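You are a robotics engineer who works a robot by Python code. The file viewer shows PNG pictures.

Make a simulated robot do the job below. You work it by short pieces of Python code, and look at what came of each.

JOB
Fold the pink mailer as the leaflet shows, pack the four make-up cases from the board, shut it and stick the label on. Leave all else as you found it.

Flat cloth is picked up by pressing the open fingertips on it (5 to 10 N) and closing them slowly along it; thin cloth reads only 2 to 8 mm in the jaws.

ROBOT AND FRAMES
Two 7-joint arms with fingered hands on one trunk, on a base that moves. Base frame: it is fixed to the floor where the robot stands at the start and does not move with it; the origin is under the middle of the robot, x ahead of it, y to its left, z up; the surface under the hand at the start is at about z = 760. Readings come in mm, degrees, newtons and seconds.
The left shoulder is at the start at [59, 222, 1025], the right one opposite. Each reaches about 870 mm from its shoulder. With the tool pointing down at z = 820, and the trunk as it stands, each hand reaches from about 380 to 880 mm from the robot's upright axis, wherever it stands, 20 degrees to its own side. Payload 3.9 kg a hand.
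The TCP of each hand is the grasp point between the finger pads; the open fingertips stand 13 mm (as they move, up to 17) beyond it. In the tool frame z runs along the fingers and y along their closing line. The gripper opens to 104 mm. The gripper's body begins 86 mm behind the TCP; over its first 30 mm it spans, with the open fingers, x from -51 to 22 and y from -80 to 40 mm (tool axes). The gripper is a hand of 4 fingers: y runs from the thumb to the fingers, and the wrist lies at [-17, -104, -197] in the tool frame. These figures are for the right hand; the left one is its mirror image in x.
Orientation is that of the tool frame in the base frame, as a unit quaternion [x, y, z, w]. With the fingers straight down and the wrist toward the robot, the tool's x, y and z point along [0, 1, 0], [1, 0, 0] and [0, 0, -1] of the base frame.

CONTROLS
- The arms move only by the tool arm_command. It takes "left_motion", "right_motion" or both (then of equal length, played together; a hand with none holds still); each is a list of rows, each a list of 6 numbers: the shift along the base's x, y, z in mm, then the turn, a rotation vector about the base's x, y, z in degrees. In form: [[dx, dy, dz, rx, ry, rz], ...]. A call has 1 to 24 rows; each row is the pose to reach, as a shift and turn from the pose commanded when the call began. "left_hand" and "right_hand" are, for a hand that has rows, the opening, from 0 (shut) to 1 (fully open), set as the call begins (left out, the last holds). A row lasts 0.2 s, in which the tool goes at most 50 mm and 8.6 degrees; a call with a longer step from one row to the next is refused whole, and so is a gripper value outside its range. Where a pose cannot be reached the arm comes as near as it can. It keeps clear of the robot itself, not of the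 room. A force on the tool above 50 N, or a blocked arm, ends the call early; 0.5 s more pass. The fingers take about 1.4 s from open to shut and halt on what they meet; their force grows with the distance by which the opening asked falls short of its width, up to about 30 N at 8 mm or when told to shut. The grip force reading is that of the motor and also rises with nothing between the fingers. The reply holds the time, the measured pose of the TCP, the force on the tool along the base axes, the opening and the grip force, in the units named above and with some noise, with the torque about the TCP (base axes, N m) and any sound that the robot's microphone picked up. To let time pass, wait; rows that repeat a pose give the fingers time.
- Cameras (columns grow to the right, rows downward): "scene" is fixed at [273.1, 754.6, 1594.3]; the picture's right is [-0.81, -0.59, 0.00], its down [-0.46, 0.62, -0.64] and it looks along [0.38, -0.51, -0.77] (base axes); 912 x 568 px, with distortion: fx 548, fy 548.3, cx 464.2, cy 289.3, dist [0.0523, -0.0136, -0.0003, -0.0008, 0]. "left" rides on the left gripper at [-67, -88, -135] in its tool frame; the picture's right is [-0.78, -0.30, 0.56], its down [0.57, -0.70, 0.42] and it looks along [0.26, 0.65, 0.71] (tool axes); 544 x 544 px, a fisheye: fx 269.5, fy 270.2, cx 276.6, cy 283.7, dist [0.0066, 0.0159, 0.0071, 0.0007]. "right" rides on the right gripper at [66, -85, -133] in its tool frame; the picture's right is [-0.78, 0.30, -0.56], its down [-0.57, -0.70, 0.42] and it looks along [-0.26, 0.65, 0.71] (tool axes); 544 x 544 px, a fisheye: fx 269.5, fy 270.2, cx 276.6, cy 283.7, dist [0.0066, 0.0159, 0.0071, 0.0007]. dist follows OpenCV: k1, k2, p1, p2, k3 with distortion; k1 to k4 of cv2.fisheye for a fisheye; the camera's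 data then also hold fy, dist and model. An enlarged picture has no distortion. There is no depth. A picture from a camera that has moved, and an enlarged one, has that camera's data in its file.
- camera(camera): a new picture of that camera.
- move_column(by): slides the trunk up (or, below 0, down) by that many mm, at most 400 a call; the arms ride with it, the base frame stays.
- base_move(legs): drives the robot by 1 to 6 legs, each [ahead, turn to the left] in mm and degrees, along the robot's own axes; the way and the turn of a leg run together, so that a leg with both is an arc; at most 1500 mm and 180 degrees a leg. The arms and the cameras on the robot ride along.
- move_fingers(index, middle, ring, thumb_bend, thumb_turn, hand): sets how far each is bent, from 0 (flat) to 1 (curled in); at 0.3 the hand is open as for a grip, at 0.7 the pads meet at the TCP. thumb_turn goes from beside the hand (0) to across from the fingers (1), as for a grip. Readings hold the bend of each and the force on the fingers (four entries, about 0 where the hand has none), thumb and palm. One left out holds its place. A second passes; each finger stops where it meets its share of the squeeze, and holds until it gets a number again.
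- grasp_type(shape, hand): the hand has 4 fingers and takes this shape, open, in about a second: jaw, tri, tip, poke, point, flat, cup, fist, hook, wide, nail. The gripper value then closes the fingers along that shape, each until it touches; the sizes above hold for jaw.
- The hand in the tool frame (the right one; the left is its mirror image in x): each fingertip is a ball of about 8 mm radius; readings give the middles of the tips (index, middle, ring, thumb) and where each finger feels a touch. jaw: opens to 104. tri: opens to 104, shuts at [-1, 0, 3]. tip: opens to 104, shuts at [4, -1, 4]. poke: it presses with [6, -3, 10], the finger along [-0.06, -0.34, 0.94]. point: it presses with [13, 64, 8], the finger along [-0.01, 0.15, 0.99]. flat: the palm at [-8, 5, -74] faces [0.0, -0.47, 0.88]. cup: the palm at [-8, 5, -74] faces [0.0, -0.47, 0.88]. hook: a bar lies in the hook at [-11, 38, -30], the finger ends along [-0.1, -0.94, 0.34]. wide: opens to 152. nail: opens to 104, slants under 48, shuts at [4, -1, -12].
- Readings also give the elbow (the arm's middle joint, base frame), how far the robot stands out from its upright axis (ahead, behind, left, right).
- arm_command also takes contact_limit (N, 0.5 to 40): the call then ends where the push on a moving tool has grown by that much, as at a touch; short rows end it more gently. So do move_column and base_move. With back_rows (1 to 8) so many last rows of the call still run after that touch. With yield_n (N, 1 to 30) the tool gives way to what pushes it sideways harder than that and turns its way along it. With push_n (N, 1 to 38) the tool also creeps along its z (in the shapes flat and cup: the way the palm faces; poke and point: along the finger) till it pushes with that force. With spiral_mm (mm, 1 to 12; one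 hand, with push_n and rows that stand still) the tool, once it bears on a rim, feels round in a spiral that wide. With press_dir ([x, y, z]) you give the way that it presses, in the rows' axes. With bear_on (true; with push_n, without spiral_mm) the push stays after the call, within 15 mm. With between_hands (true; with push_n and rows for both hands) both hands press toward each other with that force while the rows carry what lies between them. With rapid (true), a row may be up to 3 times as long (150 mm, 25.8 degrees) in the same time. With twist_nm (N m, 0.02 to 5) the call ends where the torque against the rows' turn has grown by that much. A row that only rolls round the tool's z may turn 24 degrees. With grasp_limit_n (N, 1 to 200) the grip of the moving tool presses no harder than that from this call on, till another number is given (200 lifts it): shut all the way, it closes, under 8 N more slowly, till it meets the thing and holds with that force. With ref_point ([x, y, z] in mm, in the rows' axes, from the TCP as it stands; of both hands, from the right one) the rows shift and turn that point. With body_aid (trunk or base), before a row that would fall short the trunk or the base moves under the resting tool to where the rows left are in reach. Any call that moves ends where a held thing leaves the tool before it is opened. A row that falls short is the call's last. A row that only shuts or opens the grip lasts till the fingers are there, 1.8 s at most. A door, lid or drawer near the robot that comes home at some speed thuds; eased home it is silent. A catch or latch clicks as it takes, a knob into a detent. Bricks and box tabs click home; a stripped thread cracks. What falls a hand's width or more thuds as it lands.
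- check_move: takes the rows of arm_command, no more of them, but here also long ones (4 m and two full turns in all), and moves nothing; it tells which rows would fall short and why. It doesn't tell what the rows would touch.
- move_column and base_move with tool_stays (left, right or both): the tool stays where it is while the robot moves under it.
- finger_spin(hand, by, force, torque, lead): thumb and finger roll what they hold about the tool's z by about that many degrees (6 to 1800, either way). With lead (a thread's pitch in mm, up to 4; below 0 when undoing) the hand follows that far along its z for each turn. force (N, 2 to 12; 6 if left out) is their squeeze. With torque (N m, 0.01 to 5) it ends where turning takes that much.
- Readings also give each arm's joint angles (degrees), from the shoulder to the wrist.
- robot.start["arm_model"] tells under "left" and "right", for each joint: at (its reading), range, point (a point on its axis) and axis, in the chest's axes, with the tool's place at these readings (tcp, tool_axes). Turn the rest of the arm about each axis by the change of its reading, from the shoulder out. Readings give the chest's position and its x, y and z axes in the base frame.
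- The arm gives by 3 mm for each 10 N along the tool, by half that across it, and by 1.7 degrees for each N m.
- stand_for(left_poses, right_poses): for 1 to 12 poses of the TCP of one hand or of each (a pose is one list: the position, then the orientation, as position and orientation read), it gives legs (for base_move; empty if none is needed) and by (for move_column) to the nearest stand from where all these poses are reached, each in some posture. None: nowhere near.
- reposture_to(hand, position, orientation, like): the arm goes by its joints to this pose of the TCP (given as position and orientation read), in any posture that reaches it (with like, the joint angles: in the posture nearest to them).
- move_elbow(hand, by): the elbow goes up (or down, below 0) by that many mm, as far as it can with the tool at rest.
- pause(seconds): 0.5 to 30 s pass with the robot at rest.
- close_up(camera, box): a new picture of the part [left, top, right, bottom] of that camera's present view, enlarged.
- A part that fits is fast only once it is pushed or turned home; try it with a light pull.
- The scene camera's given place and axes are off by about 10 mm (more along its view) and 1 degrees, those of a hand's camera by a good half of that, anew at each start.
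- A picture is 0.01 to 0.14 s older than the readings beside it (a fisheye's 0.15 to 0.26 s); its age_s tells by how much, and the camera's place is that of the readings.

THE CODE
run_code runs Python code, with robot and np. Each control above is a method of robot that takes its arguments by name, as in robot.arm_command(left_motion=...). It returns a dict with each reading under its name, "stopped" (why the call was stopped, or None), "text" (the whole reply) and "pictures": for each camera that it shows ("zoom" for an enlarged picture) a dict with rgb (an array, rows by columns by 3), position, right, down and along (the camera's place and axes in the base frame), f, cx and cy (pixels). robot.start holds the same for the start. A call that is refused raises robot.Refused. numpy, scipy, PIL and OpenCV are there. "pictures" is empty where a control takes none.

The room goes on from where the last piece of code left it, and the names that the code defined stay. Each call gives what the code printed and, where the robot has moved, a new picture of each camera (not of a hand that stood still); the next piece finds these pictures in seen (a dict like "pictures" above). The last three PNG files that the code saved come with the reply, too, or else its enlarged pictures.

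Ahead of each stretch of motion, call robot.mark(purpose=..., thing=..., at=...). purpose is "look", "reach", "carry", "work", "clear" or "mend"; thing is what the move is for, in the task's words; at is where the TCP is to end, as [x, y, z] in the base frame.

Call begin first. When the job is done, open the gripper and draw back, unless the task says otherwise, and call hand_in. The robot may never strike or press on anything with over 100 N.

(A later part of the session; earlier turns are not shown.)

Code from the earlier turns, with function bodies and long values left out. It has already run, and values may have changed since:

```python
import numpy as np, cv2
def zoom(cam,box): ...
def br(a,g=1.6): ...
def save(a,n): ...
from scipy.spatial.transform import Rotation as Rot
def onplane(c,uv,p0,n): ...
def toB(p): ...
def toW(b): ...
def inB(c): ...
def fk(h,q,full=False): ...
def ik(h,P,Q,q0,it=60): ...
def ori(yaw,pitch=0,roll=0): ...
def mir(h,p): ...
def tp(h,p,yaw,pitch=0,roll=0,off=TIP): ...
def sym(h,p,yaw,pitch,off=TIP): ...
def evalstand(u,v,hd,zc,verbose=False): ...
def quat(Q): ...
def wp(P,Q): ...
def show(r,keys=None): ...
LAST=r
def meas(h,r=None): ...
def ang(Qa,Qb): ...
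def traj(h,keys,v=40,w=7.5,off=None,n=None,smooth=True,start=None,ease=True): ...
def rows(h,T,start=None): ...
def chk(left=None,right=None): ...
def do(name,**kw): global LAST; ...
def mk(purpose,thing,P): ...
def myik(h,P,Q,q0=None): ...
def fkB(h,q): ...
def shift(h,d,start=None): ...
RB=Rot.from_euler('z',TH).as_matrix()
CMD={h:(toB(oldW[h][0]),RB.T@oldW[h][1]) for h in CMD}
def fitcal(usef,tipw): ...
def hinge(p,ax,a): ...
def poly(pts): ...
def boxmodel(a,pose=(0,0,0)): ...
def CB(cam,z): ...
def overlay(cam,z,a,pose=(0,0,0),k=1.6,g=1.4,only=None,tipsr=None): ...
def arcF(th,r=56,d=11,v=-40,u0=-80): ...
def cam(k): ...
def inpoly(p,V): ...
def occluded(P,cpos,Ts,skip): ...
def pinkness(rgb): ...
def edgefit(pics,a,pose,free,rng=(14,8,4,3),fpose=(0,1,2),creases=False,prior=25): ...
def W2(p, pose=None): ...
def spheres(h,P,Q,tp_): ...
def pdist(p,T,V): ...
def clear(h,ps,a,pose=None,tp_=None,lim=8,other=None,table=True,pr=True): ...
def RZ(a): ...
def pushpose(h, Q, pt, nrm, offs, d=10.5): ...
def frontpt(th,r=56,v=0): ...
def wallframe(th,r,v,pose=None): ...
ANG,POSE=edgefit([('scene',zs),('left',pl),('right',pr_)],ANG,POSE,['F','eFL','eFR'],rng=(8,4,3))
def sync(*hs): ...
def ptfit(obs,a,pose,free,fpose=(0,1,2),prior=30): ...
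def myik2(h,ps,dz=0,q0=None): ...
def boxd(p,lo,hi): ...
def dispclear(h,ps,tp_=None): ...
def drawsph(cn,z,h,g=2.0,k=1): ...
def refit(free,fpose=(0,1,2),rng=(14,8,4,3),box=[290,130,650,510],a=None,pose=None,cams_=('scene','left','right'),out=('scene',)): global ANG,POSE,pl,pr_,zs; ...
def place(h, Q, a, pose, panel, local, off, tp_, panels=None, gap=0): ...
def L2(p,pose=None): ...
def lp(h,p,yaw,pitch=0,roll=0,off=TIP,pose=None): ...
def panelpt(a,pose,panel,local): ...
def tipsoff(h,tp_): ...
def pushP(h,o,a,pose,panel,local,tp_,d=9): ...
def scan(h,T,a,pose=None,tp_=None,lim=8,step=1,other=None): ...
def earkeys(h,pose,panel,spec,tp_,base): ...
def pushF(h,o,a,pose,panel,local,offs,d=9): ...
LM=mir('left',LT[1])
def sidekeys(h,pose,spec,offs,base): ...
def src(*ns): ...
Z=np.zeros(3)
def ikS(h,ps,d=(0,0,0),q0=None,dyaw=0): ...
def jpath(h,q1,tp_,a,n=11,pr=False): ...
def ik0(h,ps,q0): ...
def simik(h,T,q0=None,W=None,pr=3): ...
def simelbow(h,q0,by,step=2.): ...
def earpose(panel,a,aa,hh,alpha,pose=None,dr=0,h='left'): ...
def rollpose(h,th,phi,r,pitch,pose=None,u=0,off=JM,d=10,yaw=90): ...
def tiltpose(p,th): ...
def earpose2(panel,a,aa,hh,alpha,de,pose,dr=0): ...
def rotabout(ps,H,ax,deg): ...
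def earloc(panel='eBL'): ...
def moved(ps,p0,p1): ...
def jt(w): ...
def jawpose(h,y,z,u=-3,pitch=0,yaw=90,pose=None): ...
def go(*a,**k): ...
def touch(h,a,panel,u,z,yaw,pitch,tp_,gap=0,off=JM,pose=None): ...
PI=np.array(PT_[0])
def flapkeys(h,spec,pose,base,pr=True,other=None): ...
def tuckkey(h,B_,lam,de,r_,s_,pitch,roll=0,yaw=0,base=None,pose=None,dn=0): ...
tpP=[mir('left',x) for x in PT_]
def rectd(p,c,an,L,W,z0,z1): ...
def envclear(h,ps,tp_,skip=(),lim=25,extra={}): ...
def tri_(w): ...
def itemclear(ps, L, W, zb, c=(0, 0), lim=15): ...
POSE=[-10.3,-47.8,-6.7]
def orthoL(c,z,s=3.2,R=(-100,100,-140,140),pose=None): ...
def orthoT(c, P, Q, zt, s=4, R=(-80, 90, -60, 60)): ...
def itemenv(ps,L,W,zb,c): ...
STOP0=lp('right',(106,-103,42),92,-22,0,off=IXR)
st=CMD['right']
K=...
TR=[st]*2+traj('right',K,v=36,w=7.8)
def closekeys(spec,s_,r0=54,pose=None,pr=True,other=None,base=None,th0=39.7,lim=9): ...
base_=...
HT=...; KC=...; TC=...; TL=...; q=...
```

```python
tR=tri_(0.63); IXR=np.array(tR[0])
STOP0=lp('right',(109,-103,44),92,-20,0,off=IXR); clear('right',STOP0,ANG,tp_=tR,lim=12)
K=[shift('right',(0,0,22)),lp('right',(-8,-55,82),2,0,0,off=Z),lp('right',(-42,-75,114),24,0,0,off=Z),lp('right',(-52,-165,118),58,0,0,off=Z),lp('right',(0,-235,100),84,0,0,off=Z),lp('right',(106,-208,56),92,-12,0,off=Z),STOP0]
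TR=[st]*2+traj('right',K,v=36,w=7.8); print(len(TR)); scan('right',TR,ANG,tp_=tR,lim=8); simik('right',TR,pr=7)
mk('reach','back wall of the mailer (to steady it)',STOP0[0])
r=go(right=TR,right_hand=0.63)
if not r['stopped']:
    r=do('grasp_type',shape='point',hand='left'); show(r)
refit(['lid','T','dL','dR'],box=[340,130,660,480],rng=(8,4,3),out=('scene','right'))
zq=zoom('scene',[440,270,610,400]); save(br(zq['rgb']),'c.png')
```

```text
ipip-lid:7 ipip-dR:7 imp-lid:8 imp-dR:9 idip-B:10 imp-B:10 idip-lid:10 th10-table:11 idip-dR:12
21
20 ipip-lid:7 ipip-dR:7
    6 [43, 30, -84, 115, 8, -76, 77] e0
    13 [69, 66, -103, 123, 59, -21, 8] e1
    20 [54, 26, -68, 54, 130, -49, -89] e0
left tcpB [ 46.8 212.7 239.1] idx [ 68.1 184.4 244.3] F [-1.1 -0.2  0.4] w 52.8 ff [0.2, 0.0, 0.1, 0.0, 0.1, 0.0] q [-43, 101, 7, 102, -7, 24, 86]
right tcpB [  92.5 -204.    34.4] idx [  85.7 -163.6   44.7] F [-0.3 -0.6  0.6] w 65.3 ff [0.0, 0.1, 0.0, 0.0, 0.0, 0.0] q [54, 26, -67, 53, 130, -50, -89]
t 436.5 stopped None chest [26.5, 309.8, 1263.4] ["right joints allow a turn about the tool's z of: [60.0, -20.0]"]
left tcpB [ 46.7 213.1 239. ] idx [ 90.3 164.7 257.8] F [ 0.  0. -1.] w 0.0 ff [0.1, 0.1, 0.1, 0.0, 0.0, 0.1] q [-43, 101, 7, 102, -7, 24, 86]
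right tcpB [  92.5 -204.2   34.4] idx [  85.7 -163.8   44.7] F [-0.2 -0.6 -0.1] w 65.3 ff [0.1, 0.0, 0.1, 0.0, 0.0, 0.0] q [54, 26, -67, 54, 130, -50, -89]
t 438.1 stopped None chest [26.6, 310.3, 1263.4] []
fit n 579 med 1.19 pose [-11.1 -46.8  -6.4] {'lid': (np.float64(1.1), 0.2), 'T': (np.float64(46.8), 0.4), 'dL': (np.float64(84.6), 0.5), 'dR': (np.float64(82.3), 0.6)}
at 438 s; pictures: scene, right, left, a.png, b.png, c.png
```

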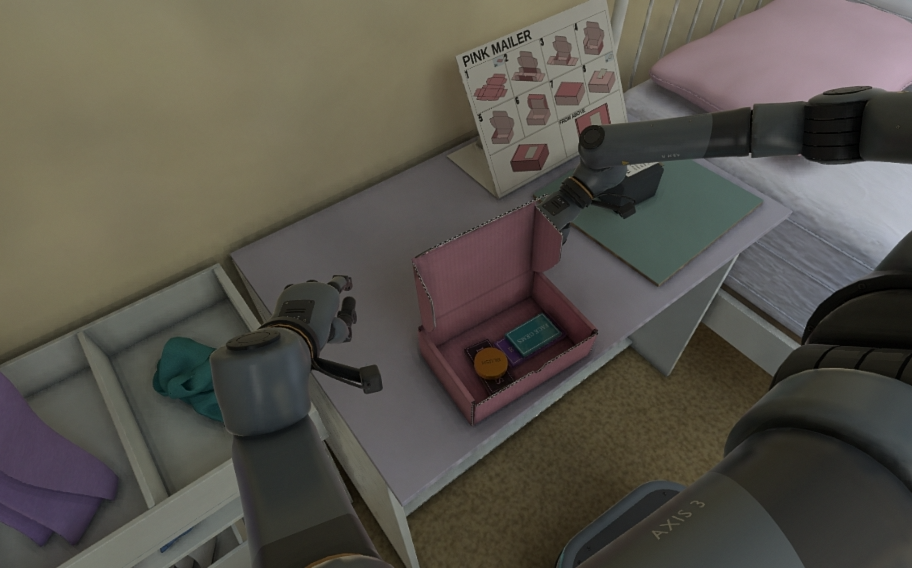

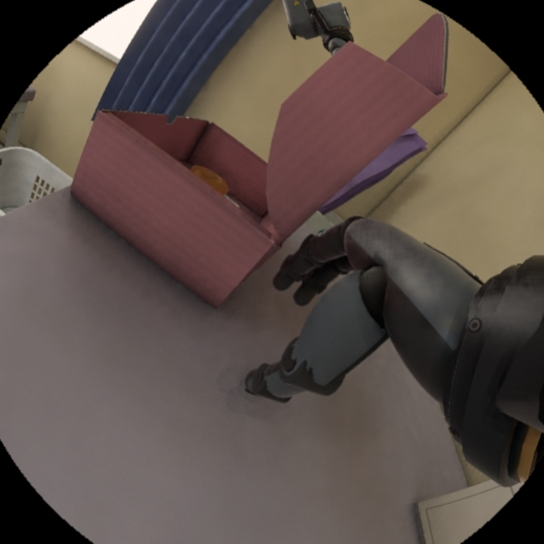

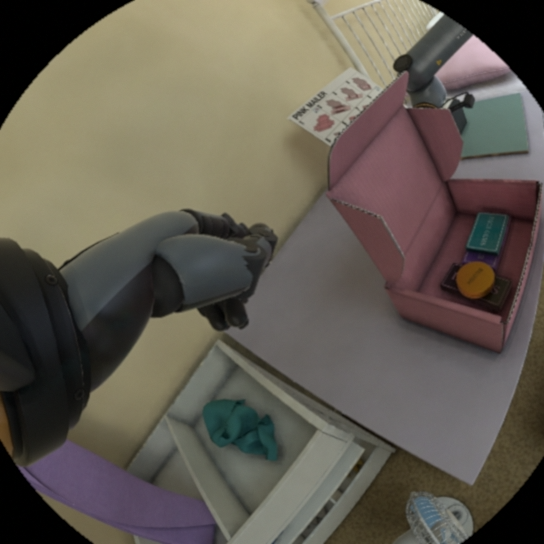

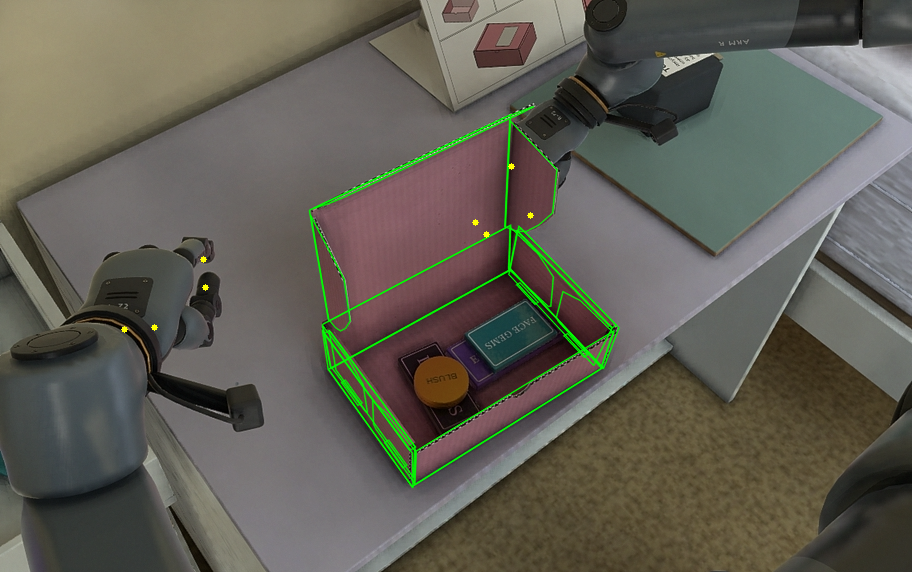

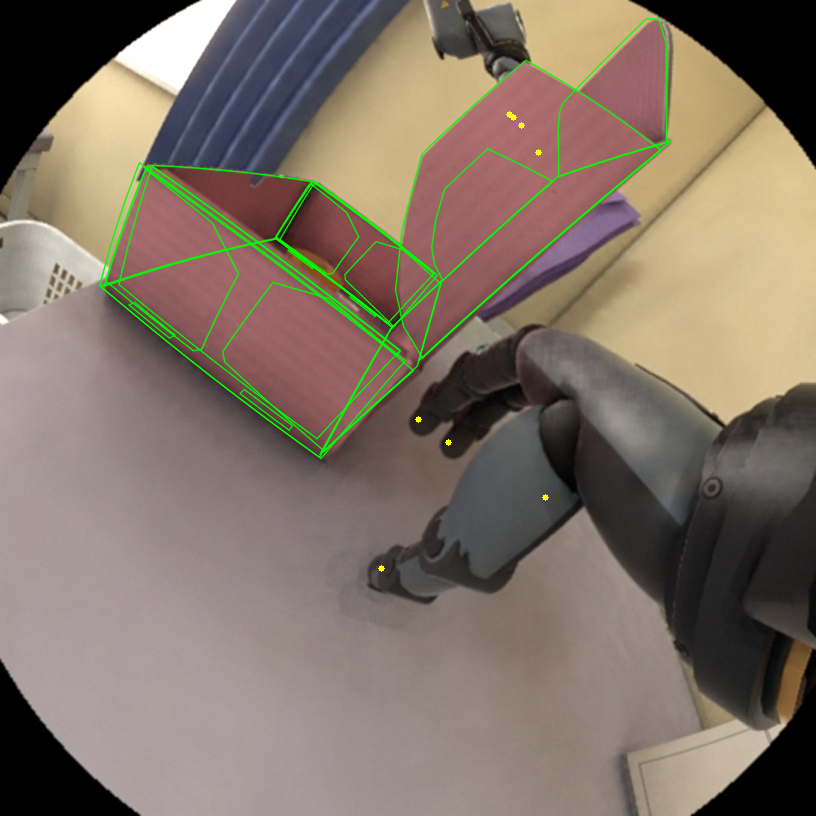

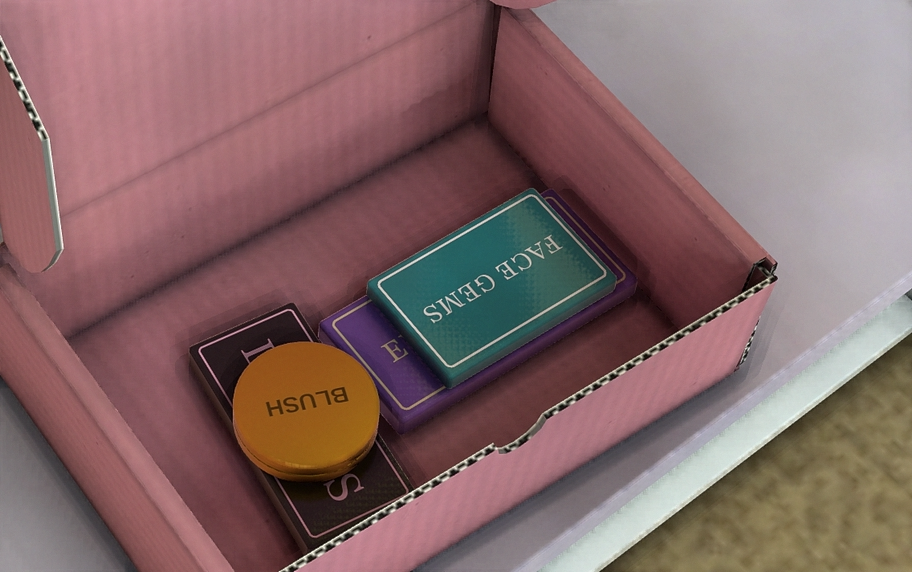

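```python
POSE=[-10.6,-47.5,-6.6]; ANG.update(T=45,lid=1.5,dL=84.5,dR=84)
base_=[(83.7,1.5,45,0,12),(83.7,1.5,45,0,0),(85,9,58,0,0),(86,15,70,-1,0),(86.5,22,78,-3,0),(86,32,78,-6,0),(85,45,80,-10,0),(85,56,92,-15,0),(85,64,102,-19,0),(85,70,105,-22,0),(85,77,102,-24,0)]
SPC=[(B_,lam,de,-68+6*lam/77,-13,ti,g) for B_,lam,de,ti,g in base_]
oR=spheres('right',*meas('right'),LAST['right_fingertips'])
KC,SC=closekeys(SPC,-35,other=oR,lim=10)
HT=(KC[0][0]+[4,0,24],KC[0][1])
qh,e,m=ikS('left',HT,q0=[20,53,-8,115,64,-81,-8]); mn=jpath('left',qh,tpP,ANG,n=31); print(qh.round(),e,m,mn)
simik('left',traj('left',KC,v=12,off=PI,start=HT),q0=qh,pr=5)
def wpose(ps): return toW(ps[0]).tolist(),Rot.from_matrix(RB@ps[1]).as_quat().tolist()
if mn[0]>18:
    mk('reach','tuck of the lid',HT[0]); p_,q_=wpose(HT)
    r=do('reposture_to',hand='left',position=p_,orientation=q_,like=qh.tolist()); show(r); CMD['left']=HT
    refit(['lid','T'],box=[340,130,660,480],rng=(8,4,3),out=('scene',))
```

```text
lam 1.5 T 45 r54 fing [ 84. -35. 283.] tucktip [ 60. 280.] [('th7', 'T', 10)]
lam 1.5 T 45 r54 fing [ 75. -35. 276.] tucktip [ 60. 280.] [('idp', 'T', 5), ('itip', 'T', 1), ('th7', 'T', 5)]
lam 9 T 58 r50 fing [ 36. -35. 261.] tucktip [ 18. 262.] [('idp', 'T', 8), ('itip', 'T', 1), ('th7', 'T', 8)]
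lam 15 T 70 r47 fing [ 10. -35. 244.] tucktip [-10. 238.] [('idp', 'T', 10), ('itip', 'T', 1)]
lam 22 T 78 r45 fing [-11. -35. 226.] tucktip [-32. 215.] [('itip', 'T', 1)]
lam 32 T 78 r44 fing [-33. -35. 208.] tucktip [-53. 194.] [('itip', 'T', 1)]
lam 45 T 80 r42 fing [-56. -35. 180.] tucktip [-73. 161.] [('itip', 'T', 1)]
lam 56 T 92 r40 fing [-67. -35. 146.] tucktip [-77. 119.] [('itip', 'T', 1)]
lam 64 T 102 r37 fing [-69. -35. 121.] tucktip [-71.  90.] [('idp', 'T', 9), ('itip', 'T', 1), ('rpip', 'lid', 5), ('rpip', 'T', 5), ('rmp', 'T', 8)]
lam 70 T 105 r36 fing [-71. -35. 105.] tucktip [-69.  73.] [('idp', 'T', 9), ('itip', 'T', 1), ('rpip', 'lid', 2), ('rpip', 'T', 1), ('rmp', 'lid', 8), ('rmp', 'T', 5), ('rdip', 'T', 8)]
lam 77 T 102 r36 fing [-76. -35.  86.] tucktip [-71.  54.] [('idp', 'T', 8), ('itip', 'F', 5), ('itip', 'T', 1), ('rpip', 'lid', 1), ('rpip', 'T', 1), ('rmp', 'lid', 7), ('rmp', 'T', 5), ('rdip', 'T', 8)]
[ 22.  60. -12. 116.  95. -67. -32.] 3.606396502638906e-13 28.13099451602642 (30, 593)
    4 [13, 61, -11, 121, 93, -63, -34] e0
    9 [-1, 63, -7, 130, 90, -57, -34] e0
    14 [-17, 62, -4, 138, 82, -48, -40] e0
    19 [-29, 57, -8, 139, 74, -38, -52] e0
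    24 [-32, 52, -14, 132, 78, -26, -72] e0
    26 [-32, 51, -15, 129, 83, -24, -80] e0
left tcpB [ 68.9 -29.  294.4] idx [ 73.  -91.4 307.6] F [0.2 0.  0.2] w 95.9 ff [0.0, 0.0, 0.0, 0.0, 0.1, 0.0] q [22, 59, -12, 116, 94, -68, -32]
right tcpB [  92.5 -204.2   34.4] idx [  85.7 -163.8   44.7] F [-0.4 -0.3 -0.3] w 65.3 ff [0.1, 0.0, 0.0, 0.0, 0.0, 0.0] q [54, 26, -67, 54, 130, -50, -89]
t 442.0 stopped None chest [26.1, 310.9, 1263.6] []
fit n 518 med 1.61 pose [-10.6 -47.2  -6.4] {'lid': (np.float64(1.5), 0.2), 'T': (np.float64(46.0), 0.6)}
at 442 s; pictures: scene, left, a.png
```

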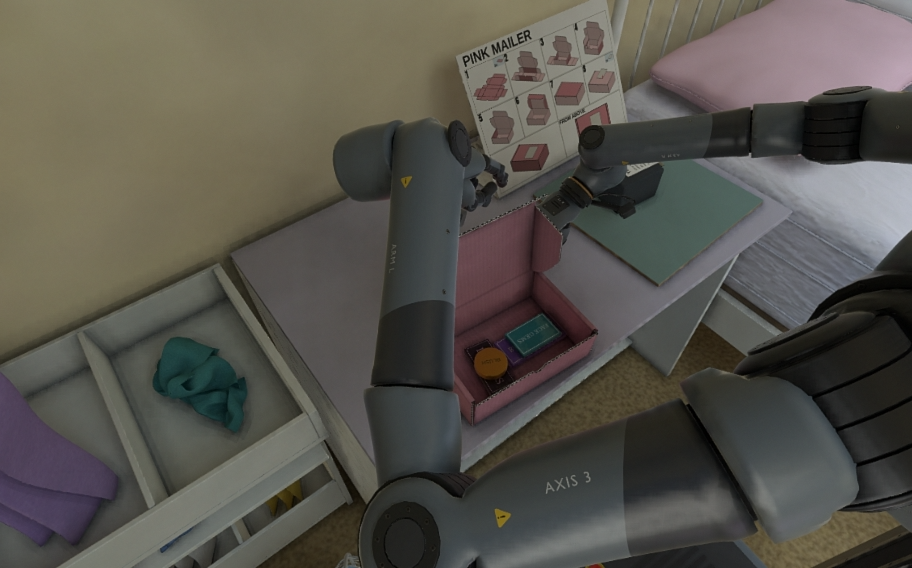

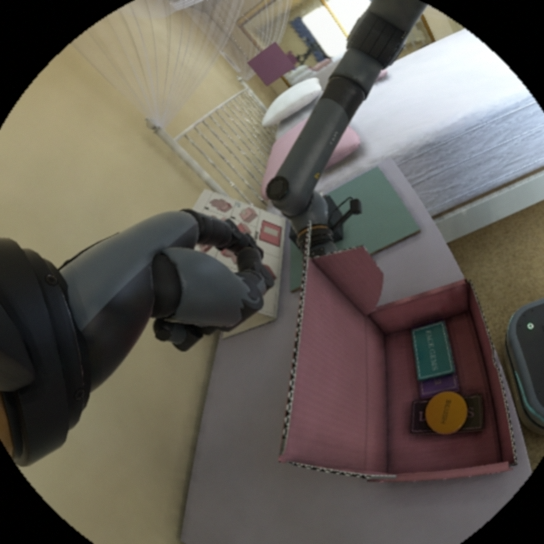

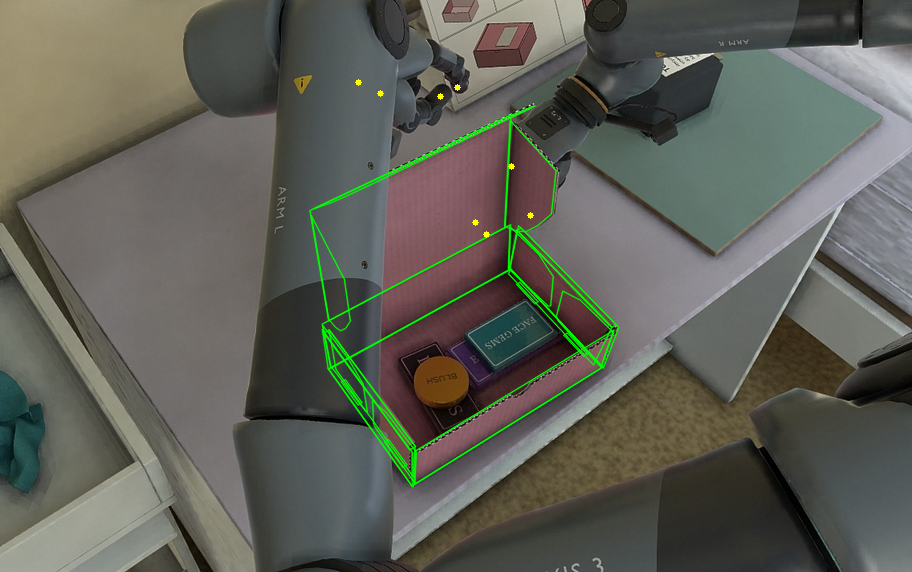

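```python
a=dict(ANG); a.update(B=84.5,lid=32,T=78); ub=RZ(POSE[2])@[1,0,0]
for d in np.arange(0,20,0.5):
    ps=shift('right',-d*ub); o=clear('right',ps,a,pr=False,lim=20,table=False); mn=min(v[1] for v in o.values())
    if mn<=1.5: break
STOP1=ps; print(d,[(v[0],k[1],round(v[1],1)) for k,v in o.items() if v[1]<6])
T=traj('left',KC[:2],v=9,off=PI,ease=False); T+=traj('left',KC[2:6],v=9,off=PI,start=T[-1],ease=False); n=len(T); print(n)
TR=[CMD['right']]*(n-6)+traj('right',[STOP1],n=6)
mk('work','shut the lid',KC[5][0])
r=go(left=T,right=TR); print(r.get('left_touch'),r.get('right_touch'))
refit(['lid','T','B','dL','dR'],box=[340,130,660,480],a=dict(lid=32,T=78,B=85),rng=(18,10,5,3),out=('scene','right','left'))
```

```text
9.0 [('imp', 'B', np.float64(2.1)), ('imp', 'lid', np.float64(2.1)), ('imp', 'dR', np.float64(2.6)), ('idip', 'B', np.float64(1.5)), ('idip', 'lid', np.float64(2.4)), ('idip', 'dR', np.float64(5.2)), ('itip', 'B', np.float64(5.4))]
20
left tcpB [-52.3 -16.6 194.7] idx [-47.4 -78.5 210. ] F [ 0.5 -1.5  2. ] w 95.9 ff [2.8, 0.0, 0.0, 0.0, 0.0, 0.0] q [-16, 61, -4, 137, 82, -49, -40]
right tcpB [  84.6 -201.1   35.1] idx [  77.8 -160.8   45.4] F [-0.2 -0.  -0.2] w 65.3 ff [0.0, 0.0, 0.1, 0.0, 0.0, 0.0] q [53, 28, -68, 57, 130, -48, -88]
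t 446.5 stopped None chest [25.5, 309.9, 1264.9] ["left joints allow a turn about the tool's z of: [190.0, -30.0]", "right joints allow a turn about the tool's z of: [60.0, -20.0]"]
[[-12.4, 60.8, 5.5], None, None, None] None
fit n 426 med 0.81 pose [-11.4 -46.4  -5.5] {'lid': (np.float64(32.3), 0.7), 'T': (np.float64(68.6), 0.9), 'B': (np.float64(85.0), 0.4), 'dL': (np.float64(85.9), 0.3), 'dR': (np.float64(84.2), 0.8)}
at 446 s; pictures: scene, right, left, a.png, b.png, c.png
```

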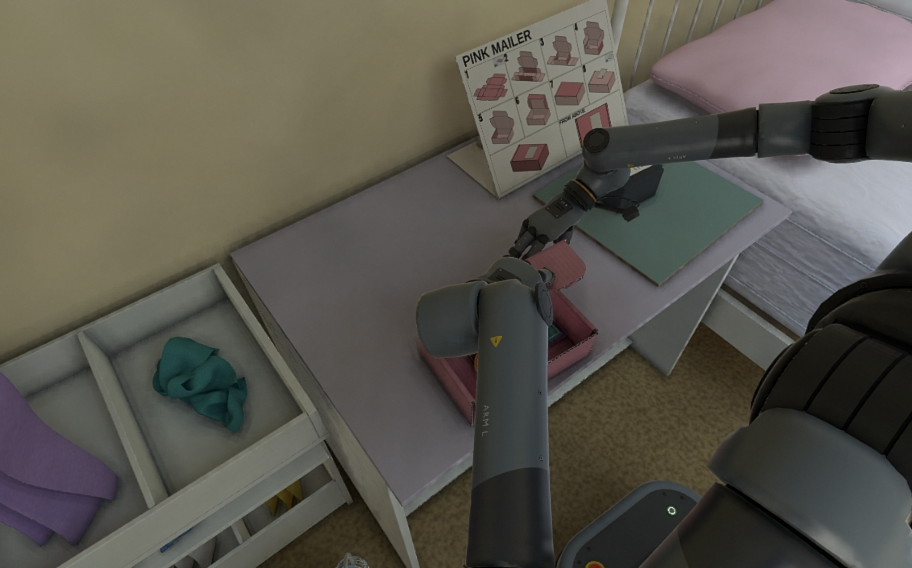

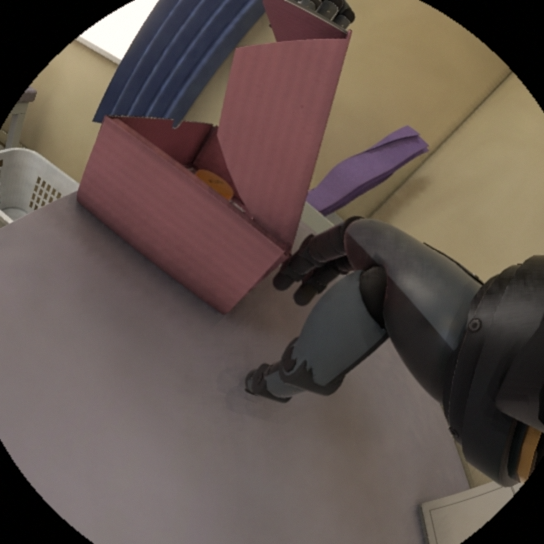

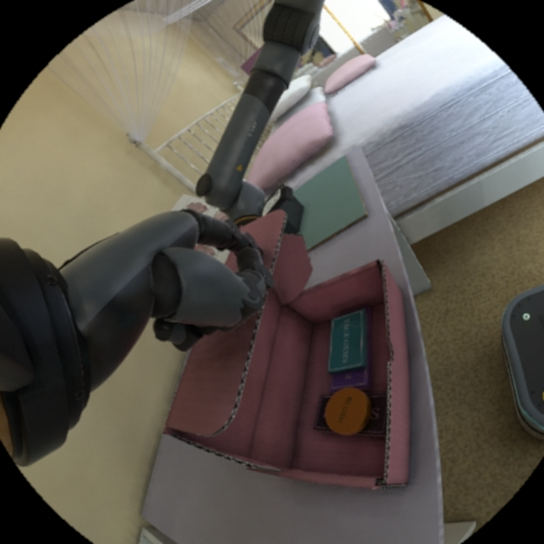

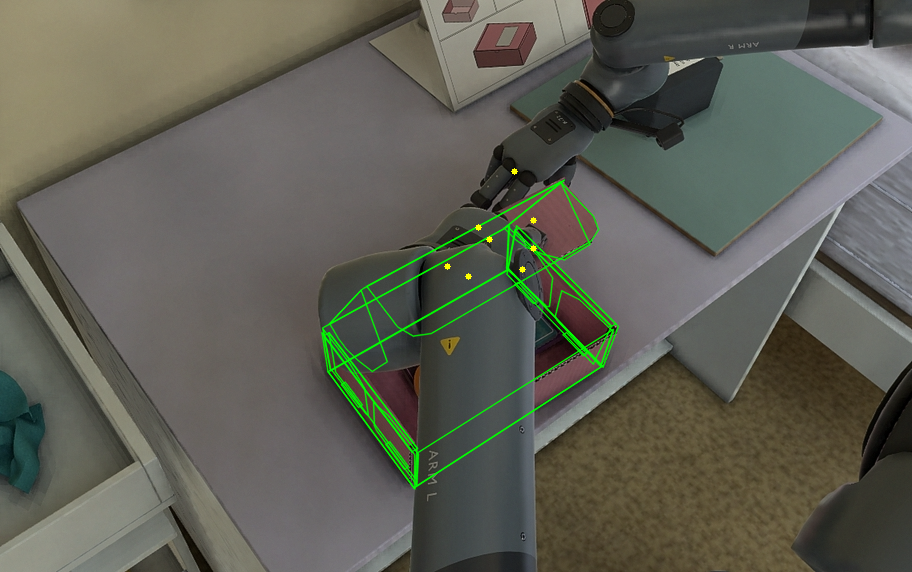

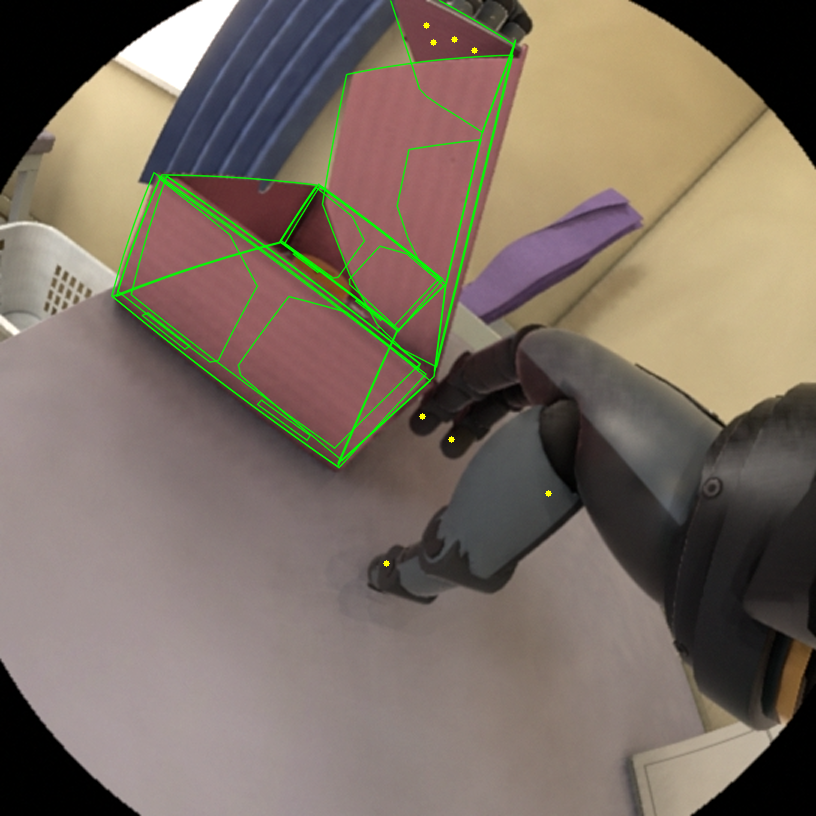

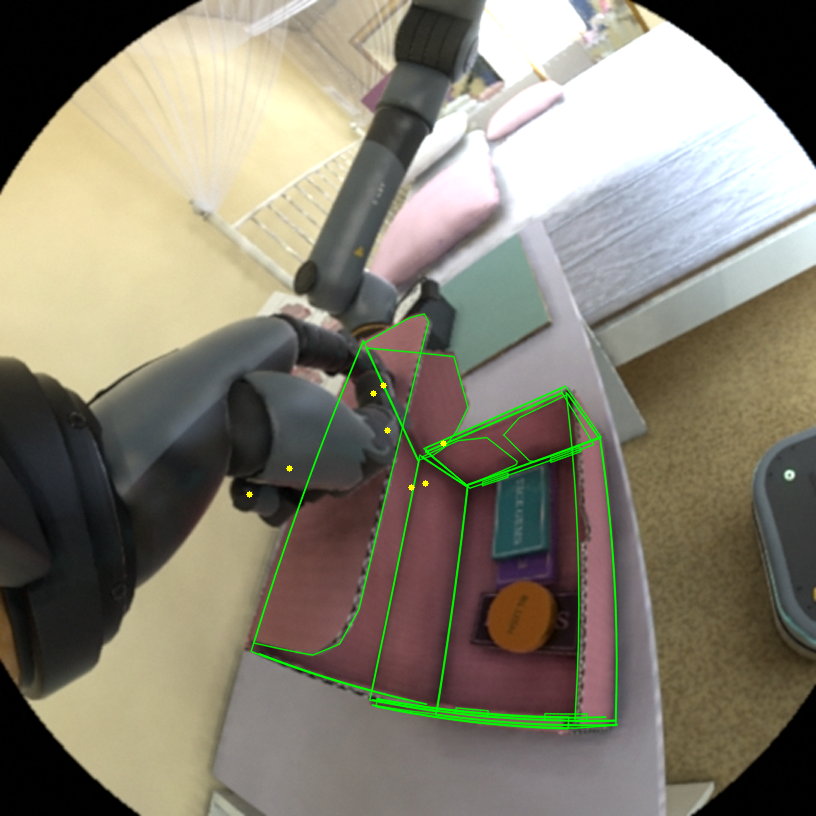

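```python
POSE=[-10.8,-47.2,-6.4]
base2=[(85,44,80,-9,-2),(85,55,90,-13,-3.5),(85,62,99,-16,-4)]
SP2=[(B_,lam,de,-62+8*(lam-32)/30,-12,ti,g) for B_,lam,de,ti,g in base2]
K2,S2=closekeys(SP2,-35,r0=57,lim=10)
T=traj('left',K2,v=8,off=PI); print(len(T)); simik('left',T,pr=4)
r=go(left=T); print(r.get('left_touch'),r.get('right_touch'))
refit(['lid','T','B','dL','dR'],box=[340,200,660,480],a=dict(lid=62,T=97,B=85,dL=87,dR=87),rng=(18,10,5,3),out=('scene','right','left'))
```

```text
lam 44 T 80 r45 fing [-55. -35. 179.] tucktip [-71. 163.] [('idp', 'T', 9), ('itip', 'T', -1)]
lam 55 T 90 r43 fing [-66. -35. 145.] tucktip [-78. 123.] [('idp', 'T', 7), ('itip', 'T', -3)]
lam 62 T 99 r41 fing [-67. -35. 123.] tucktip [-74.  97.] [('idp', 'T', 6), ('itip', 'T', -3), ('rpip', 'T', 10)]
14
    3 [-25, 58, -5, 141, 72, -44, -37] e0
    7 [-31, 54, -9, 141, 63, -37, -39] e0
    11 [-34, 50, -13, 138, 58, -31, -44] e0
    13 [-35, 49, -15, 137, 57, -28, -46] e0
left tcpB [-96.8 -15.8 106.9] idx [-83.3 -74.7 126.7] F [-4.1  0.7  3.5] w 95.9 ff [5.0, 0.1, 0.0, 0.0, 0.0, 0.1] q [-35, 51, -15, 137, 58, -27, -46]
right tcpB [  84.8 -201.3   35.1] idx [  78.1 -160.9   45.4] F [ 2.  -1.  -0.9] w 64.2 ff [2.1, 0.0, 0.0, 0.0, 0.0, 0.0] q [53, 28, -68, 57, 130, -48, -88]
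t 449.7 stopped None chest [25.5, 310.1, 1264.9] ["left joints allow a turn about the tool's z of: [260.0, -50.0]"]
[[-8.9, 70.2, 6.2], None, None, None] [[19.2, 46.0, -22.0], None, None, None]
fit n 328 med 0.79 pose [ -5.2 -47.6  -6.4] {'lid': (np.float64(59.7), 0.6), 'T': (np.float64(92.5), 0.7), 'B': (np.float64(86.6), 0.5), 'dL': (np.float64(90.3), 0.5), 'dR': (np.float64(89.9), 0.9)}
at 450 s; pictures: scene, left, a.png, b.png, c.png
```

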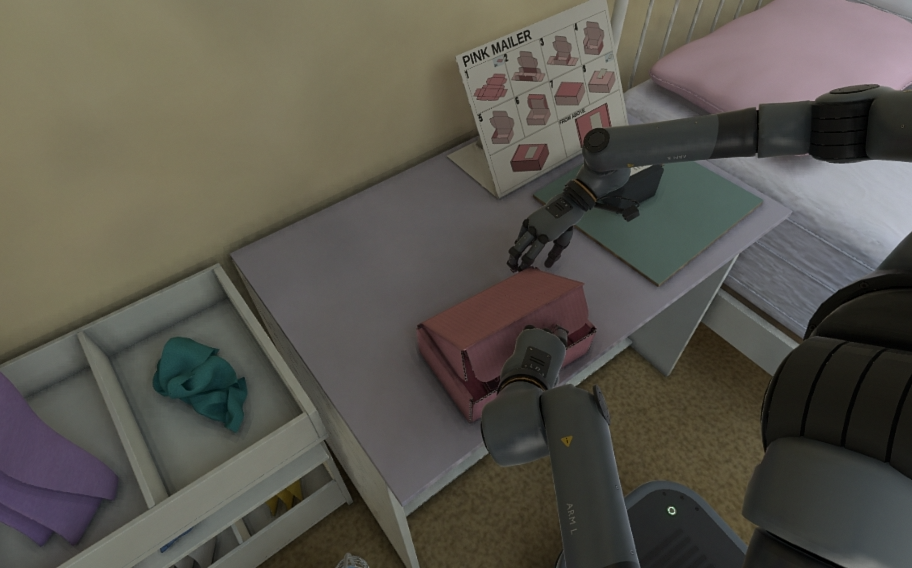

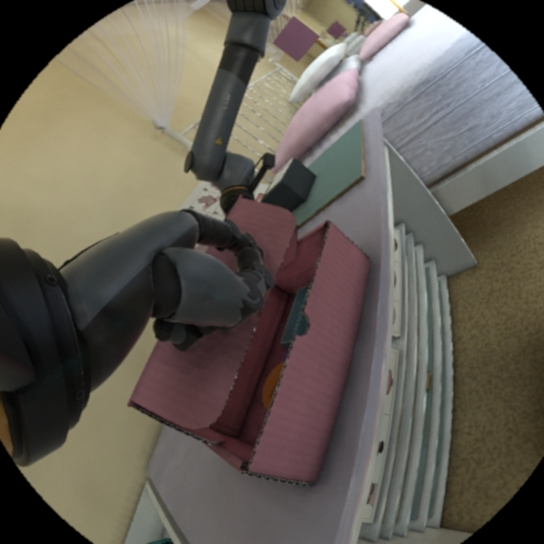

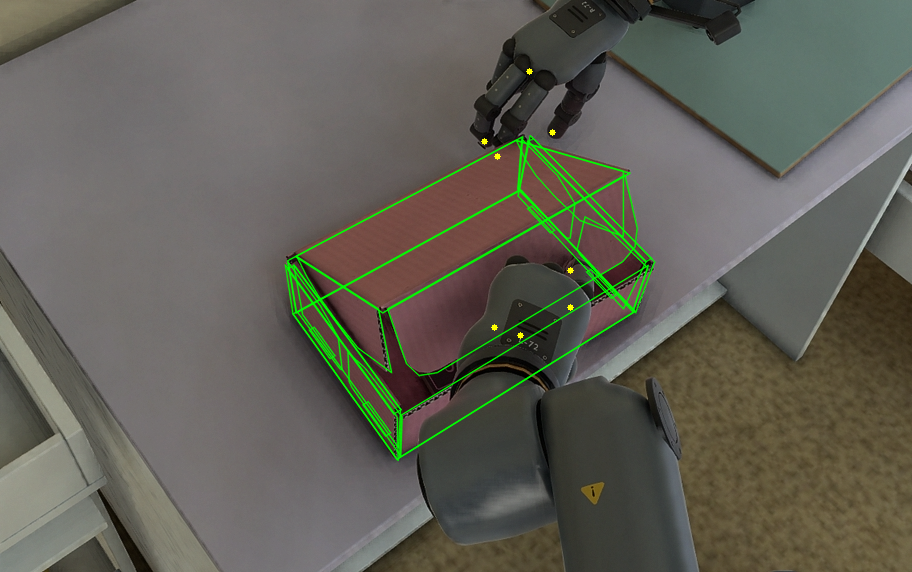

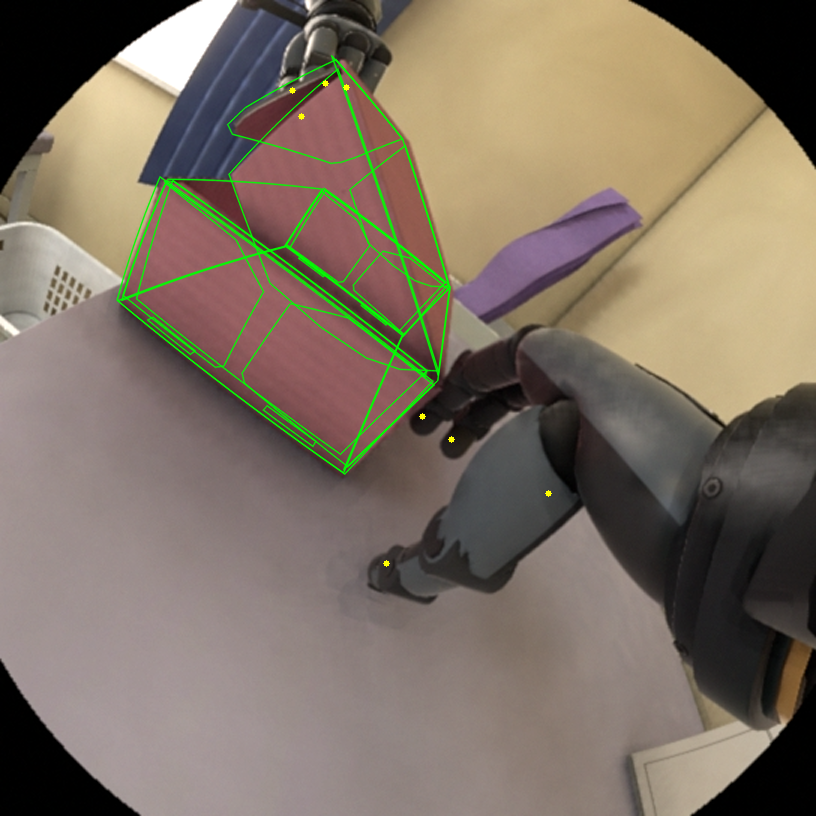

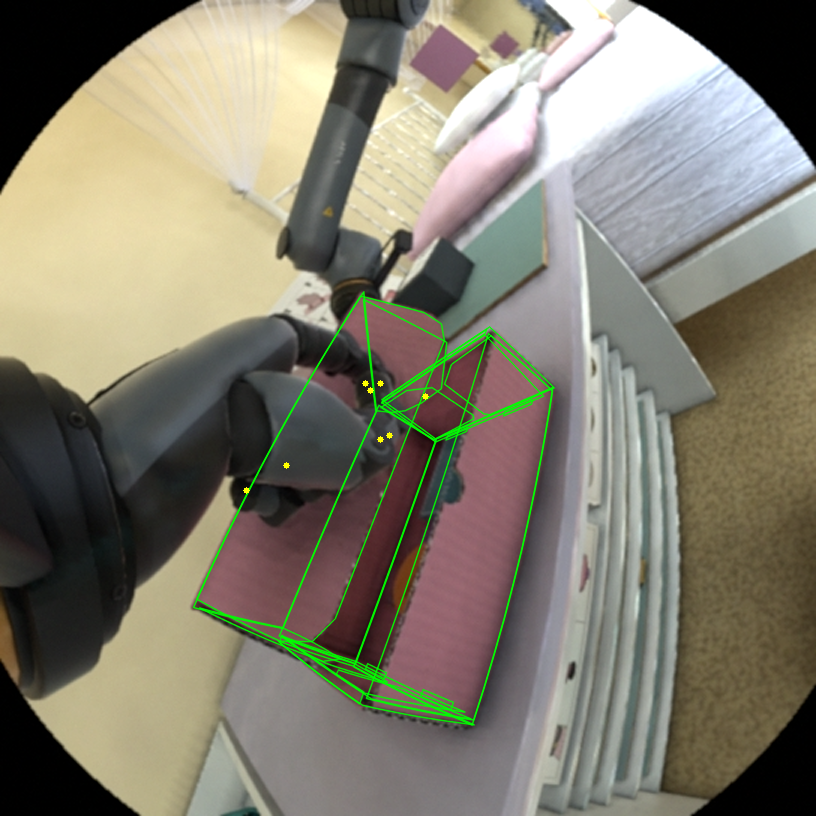

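```python
base3=[(86.5,63,101,-17,-3.3),(86.5,68,106,-18,-3.3),(86.5,72,105,-19,-3.3),(86.5,75.5,102,-19,-3.3)]
SP3=[(B_,lam,de,-52,-12,ti,g) for B_,lam,de,ti,g in base3]
K3,S3=closekeys(SP3,-35.5,r0=59.5,lim=10)
T=traj('left',K3,v=6,off=PI); print(len(T)); simik('left',T,pr=4)
r=go(left=T,contact_limit=8); print(r.get('left_touch'),r.get('right_touch'))
refit(['lid','T','B','dL','dR'],box=[340,200,660,480],a=dict(lid=74,T=101),rng=(14,8,5,3),out=('scene','right','left'))
```

```text
lam 63 T 101 r42 fing [-71. -36. 114.] tucktip [-74.  89.] [('idp', 'T', 6), ('itip', 'T', -2)]
lam 68 T 106 r41 fing [-70. -36. 101.] tucktip [-69.  74.] [('idp', 'T', 6), ('itip', 'T', -3), ('rpip', 'lid', 9), ('rpip', 'T', 6)]
lam 72 T 105 r41 fing [-72. -35.  90.] tucktip [-70.  64.] [('idp', 'T', 5), ('itip', 'T', -3), ('rpip', 'lid', 8), ('rpip', 'T', 5)]
lam 75.5 T 102 r41 fing [-75. -36.  81.] tucktip [-73.  55.] [('idp', 'F', 7), ('idp', 'T', 5), ('itip', 'F', 1), ('itip', 'T', -3), ('rpip', 'lid', 8), ('rpip', 'T', 5)]
9
    3 [-35, 47, -17, 134, 56, -23, -48] e0
    7 [-34, 48, -20, 130, 58, -19, -53] e0
    8 [-34, 48, -20, 130, 59, -18, -53] e0
left tcpB [-101.3  -16.5   59.5] idx [-86.1 -74.4  81. ] F [-4.2  1.   1.8] w 95.9 ff [3.9, 0.0, 0.0, 0.0, 0.1, 0.0] q [-34, 49, -21, 130, 58, -18, -53]
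right tcpB [  85.2 -201.3   35.2] idx [  78.5 -160.9   45.7] F [ 2.7 -1.5 -1. ] w 64.8 ff [3.0, 0.1, 0.0, 0.0, 0.0, 0.0] q [53, 28, -68, 57, 130, -48, -88]
t 452.1 stopped None chest [25.8, 310.0, 1264.9] ["left joints allow a turn about the tool's z of: [270.0, -40.0]"]
[[-8.9, 69.1, 6.0], None, None, None] [[19.0, 46.5, -21.9], None, None, None]
fit n 215 med 0.82 pose [ -2.9 -46.5  -6.8] {'lid': (np.float64(74.8), 1.2), 'T': (np.float64(96.3), 1.0), 'B': (np.float64(86.3), 0.5), 'dL': (np.float64(93.7), 0.9), 'dR': (np.float64(72.0), 1.6)}
at 452 s; pictures: scene, left, a.png, b.png, c.png
```

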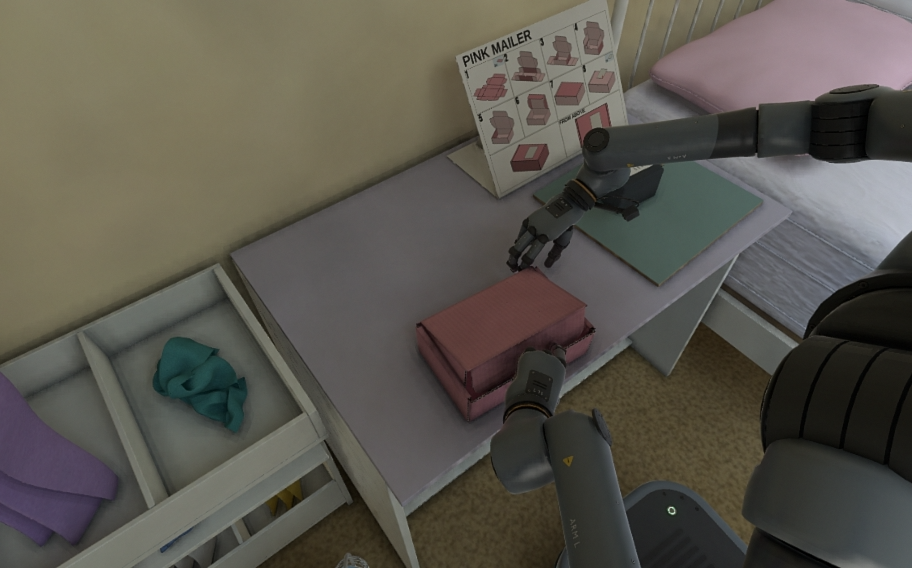

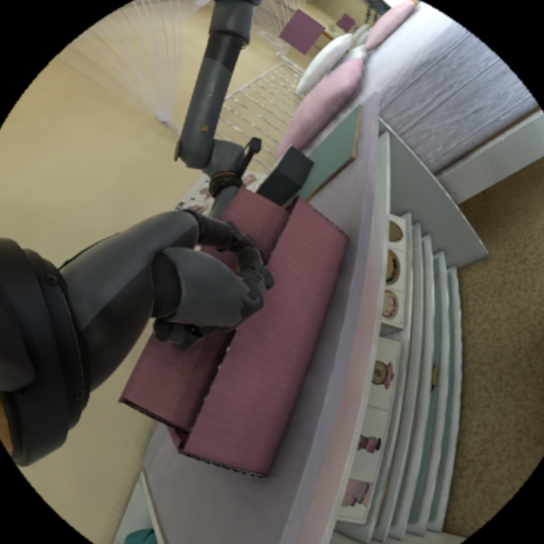

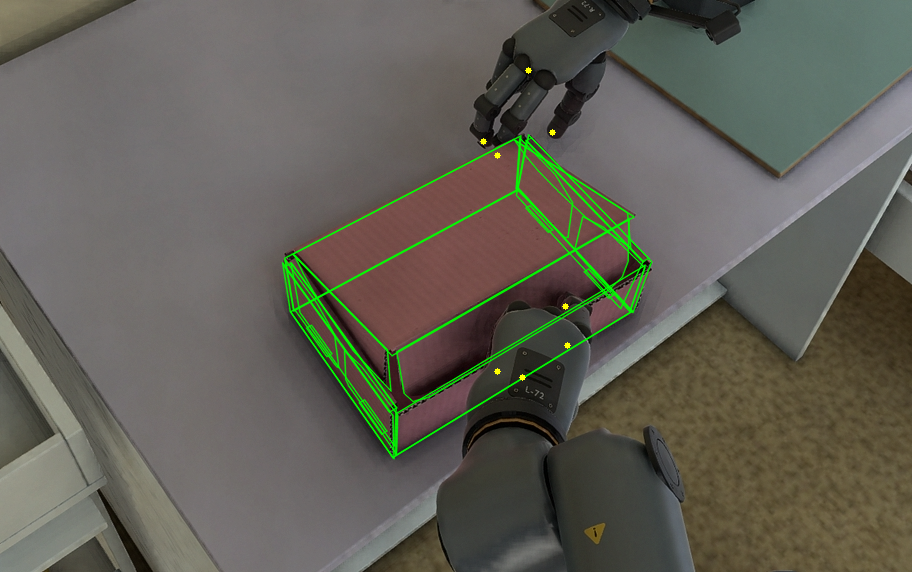

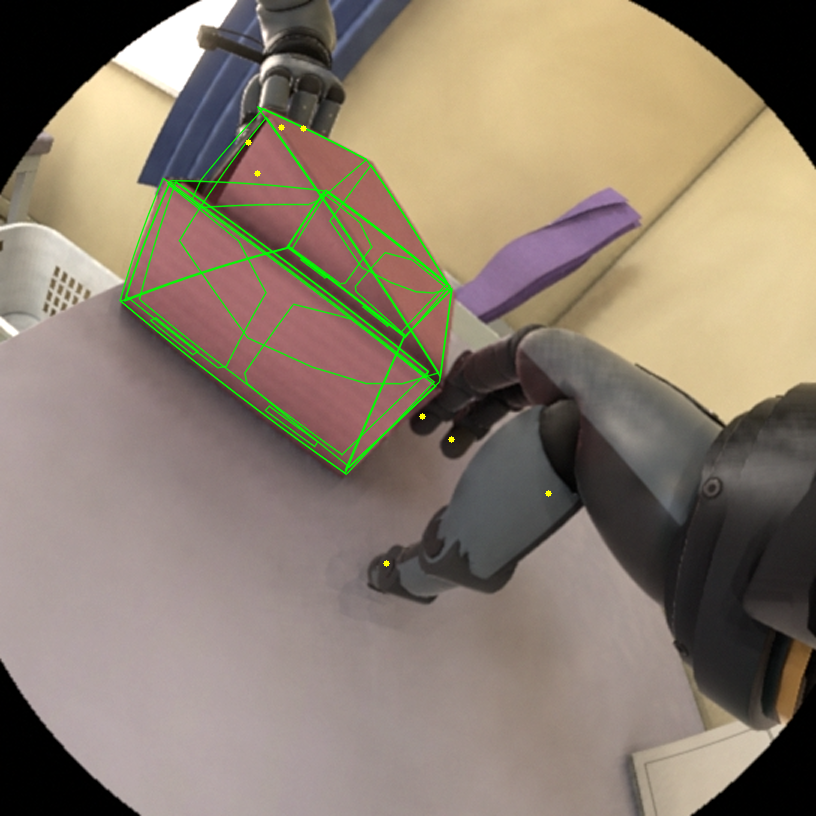

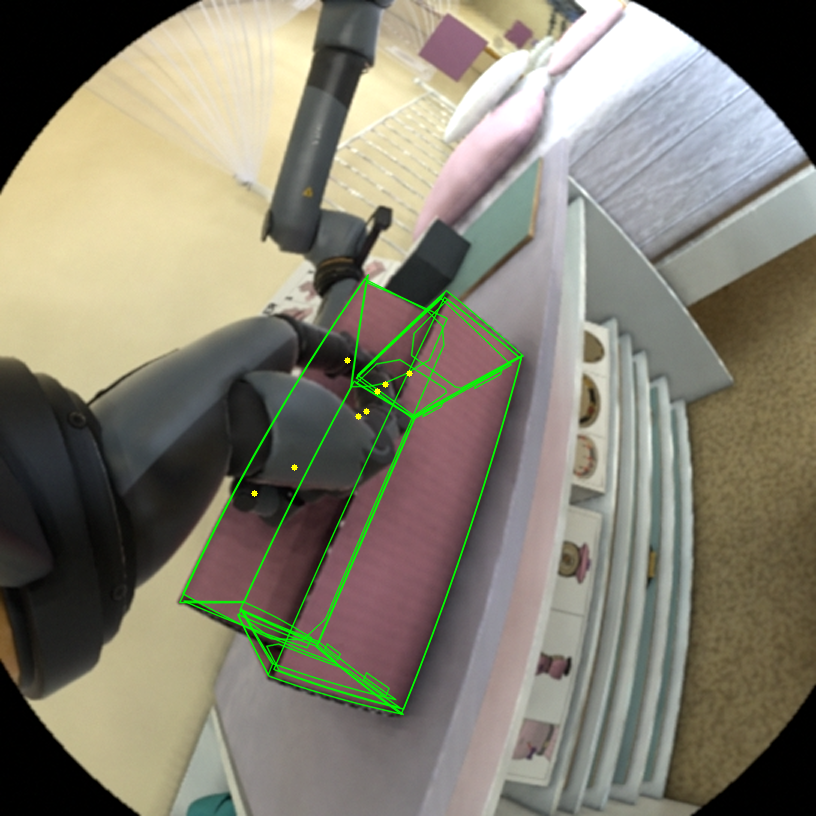

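```python
POSE=[-4.2,-47.0,-6.6]; ANG.update(dL=90,dR=89,lid=75,T=97,B=86.3)
def lpt(p,yw,pi,tilt,pose=None):
    pose=pose or POSE; Q=RZ(pose[2])@Rot.from_euler('y',tilt,degrees=True).as_matrix()@ori(yw,pi,0); return (W2(p,pose)-Q@mir('left',PI),Q)
K=[lpt((-88,-35,86),-52,-12,-19),lpt((-94,-32,108),-53,-12,-16),lpt((-80,-22,148),-55,-12,-8),lpt((-46,-10,146),-57,-12,-3)]
T=traj('left',K,v=16,off=PI); print(len(T)); a=dict(ANG); a.update(T=92); scan('left',T,a,tp_=tpP,lim=7)
Tp=traj('left',[lpt((-44,-10,128),-57,-12,-3),lpt((-49,-10,105),-57,-12,-3),lpt((-50,-10,77),-57,-12,-3)],v=5,off=PI,start=T[-1],ease=False)
simik('left',T+Tp,pr=4); a.update(lid=94,T=88); clear('left',Tp[-3],a,tp_=tpP,lim=14)
mk('work','shut the lid',Tp[-1][0])
r=go(left=T)
refit(['lid','T','B'],box=[340,200,660,480],a=dict(lid=75,T=93),rng=(10,6,4,3),out=('scene','right'))
```

```text
9
0 itip-T:0 itip-F:2
    3 [-38, 54, -13, 139, 59, -27, -44] e0
    7 [-25, 60, -9, 136, 72, -39, -36] e0
    11 [-22, 60, -11, 132, 73, -40, -38] e0
    15 [-22, 58, -14, 130, 73, -39, -40] e0
    19 [-21, 57, -16, 127, 73, -37, -43] e0
    22 [-20, 56, -18, 125, 73, -37, -44] e0
   itip-lid:5
left tcpB [-66.7   9.3 131.8] idx [-51.5 -51.2 146.3] F [-0.6 -0.5  0.8] w 95.9 ff [0.1, 0.0, 0.0, 0.1, 0.1, 0.0] q [-23, 60, -9, 134, 73, -42, -36]
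right tcpB [  84.7 -201.1   35. ] idx [  78.  -160.7   45.3] F [-0.1 -0.   0.1] w 64.4 ff [0.4, 0.0, 0.1, 0.0, 0.0, 0.1] q [54, 28, -68, 58, 130, -48, -88]
t 454.4 stopped None chest [25.0, 310.6, 1264.2] ["left joints allow a turn about the tool's z of: [240.0, -90.0]"]
fit n 225 med 0.91 pose [ -4.9 -45.7  -7.3] {'lid': (np.float64(74.4), 0.6), 'T': (np.float64(92.1), 0.8), 'B': (np.float64(85.8), 0.4)}
at 454 s; pictures: scene, left, a.png, b.png
```

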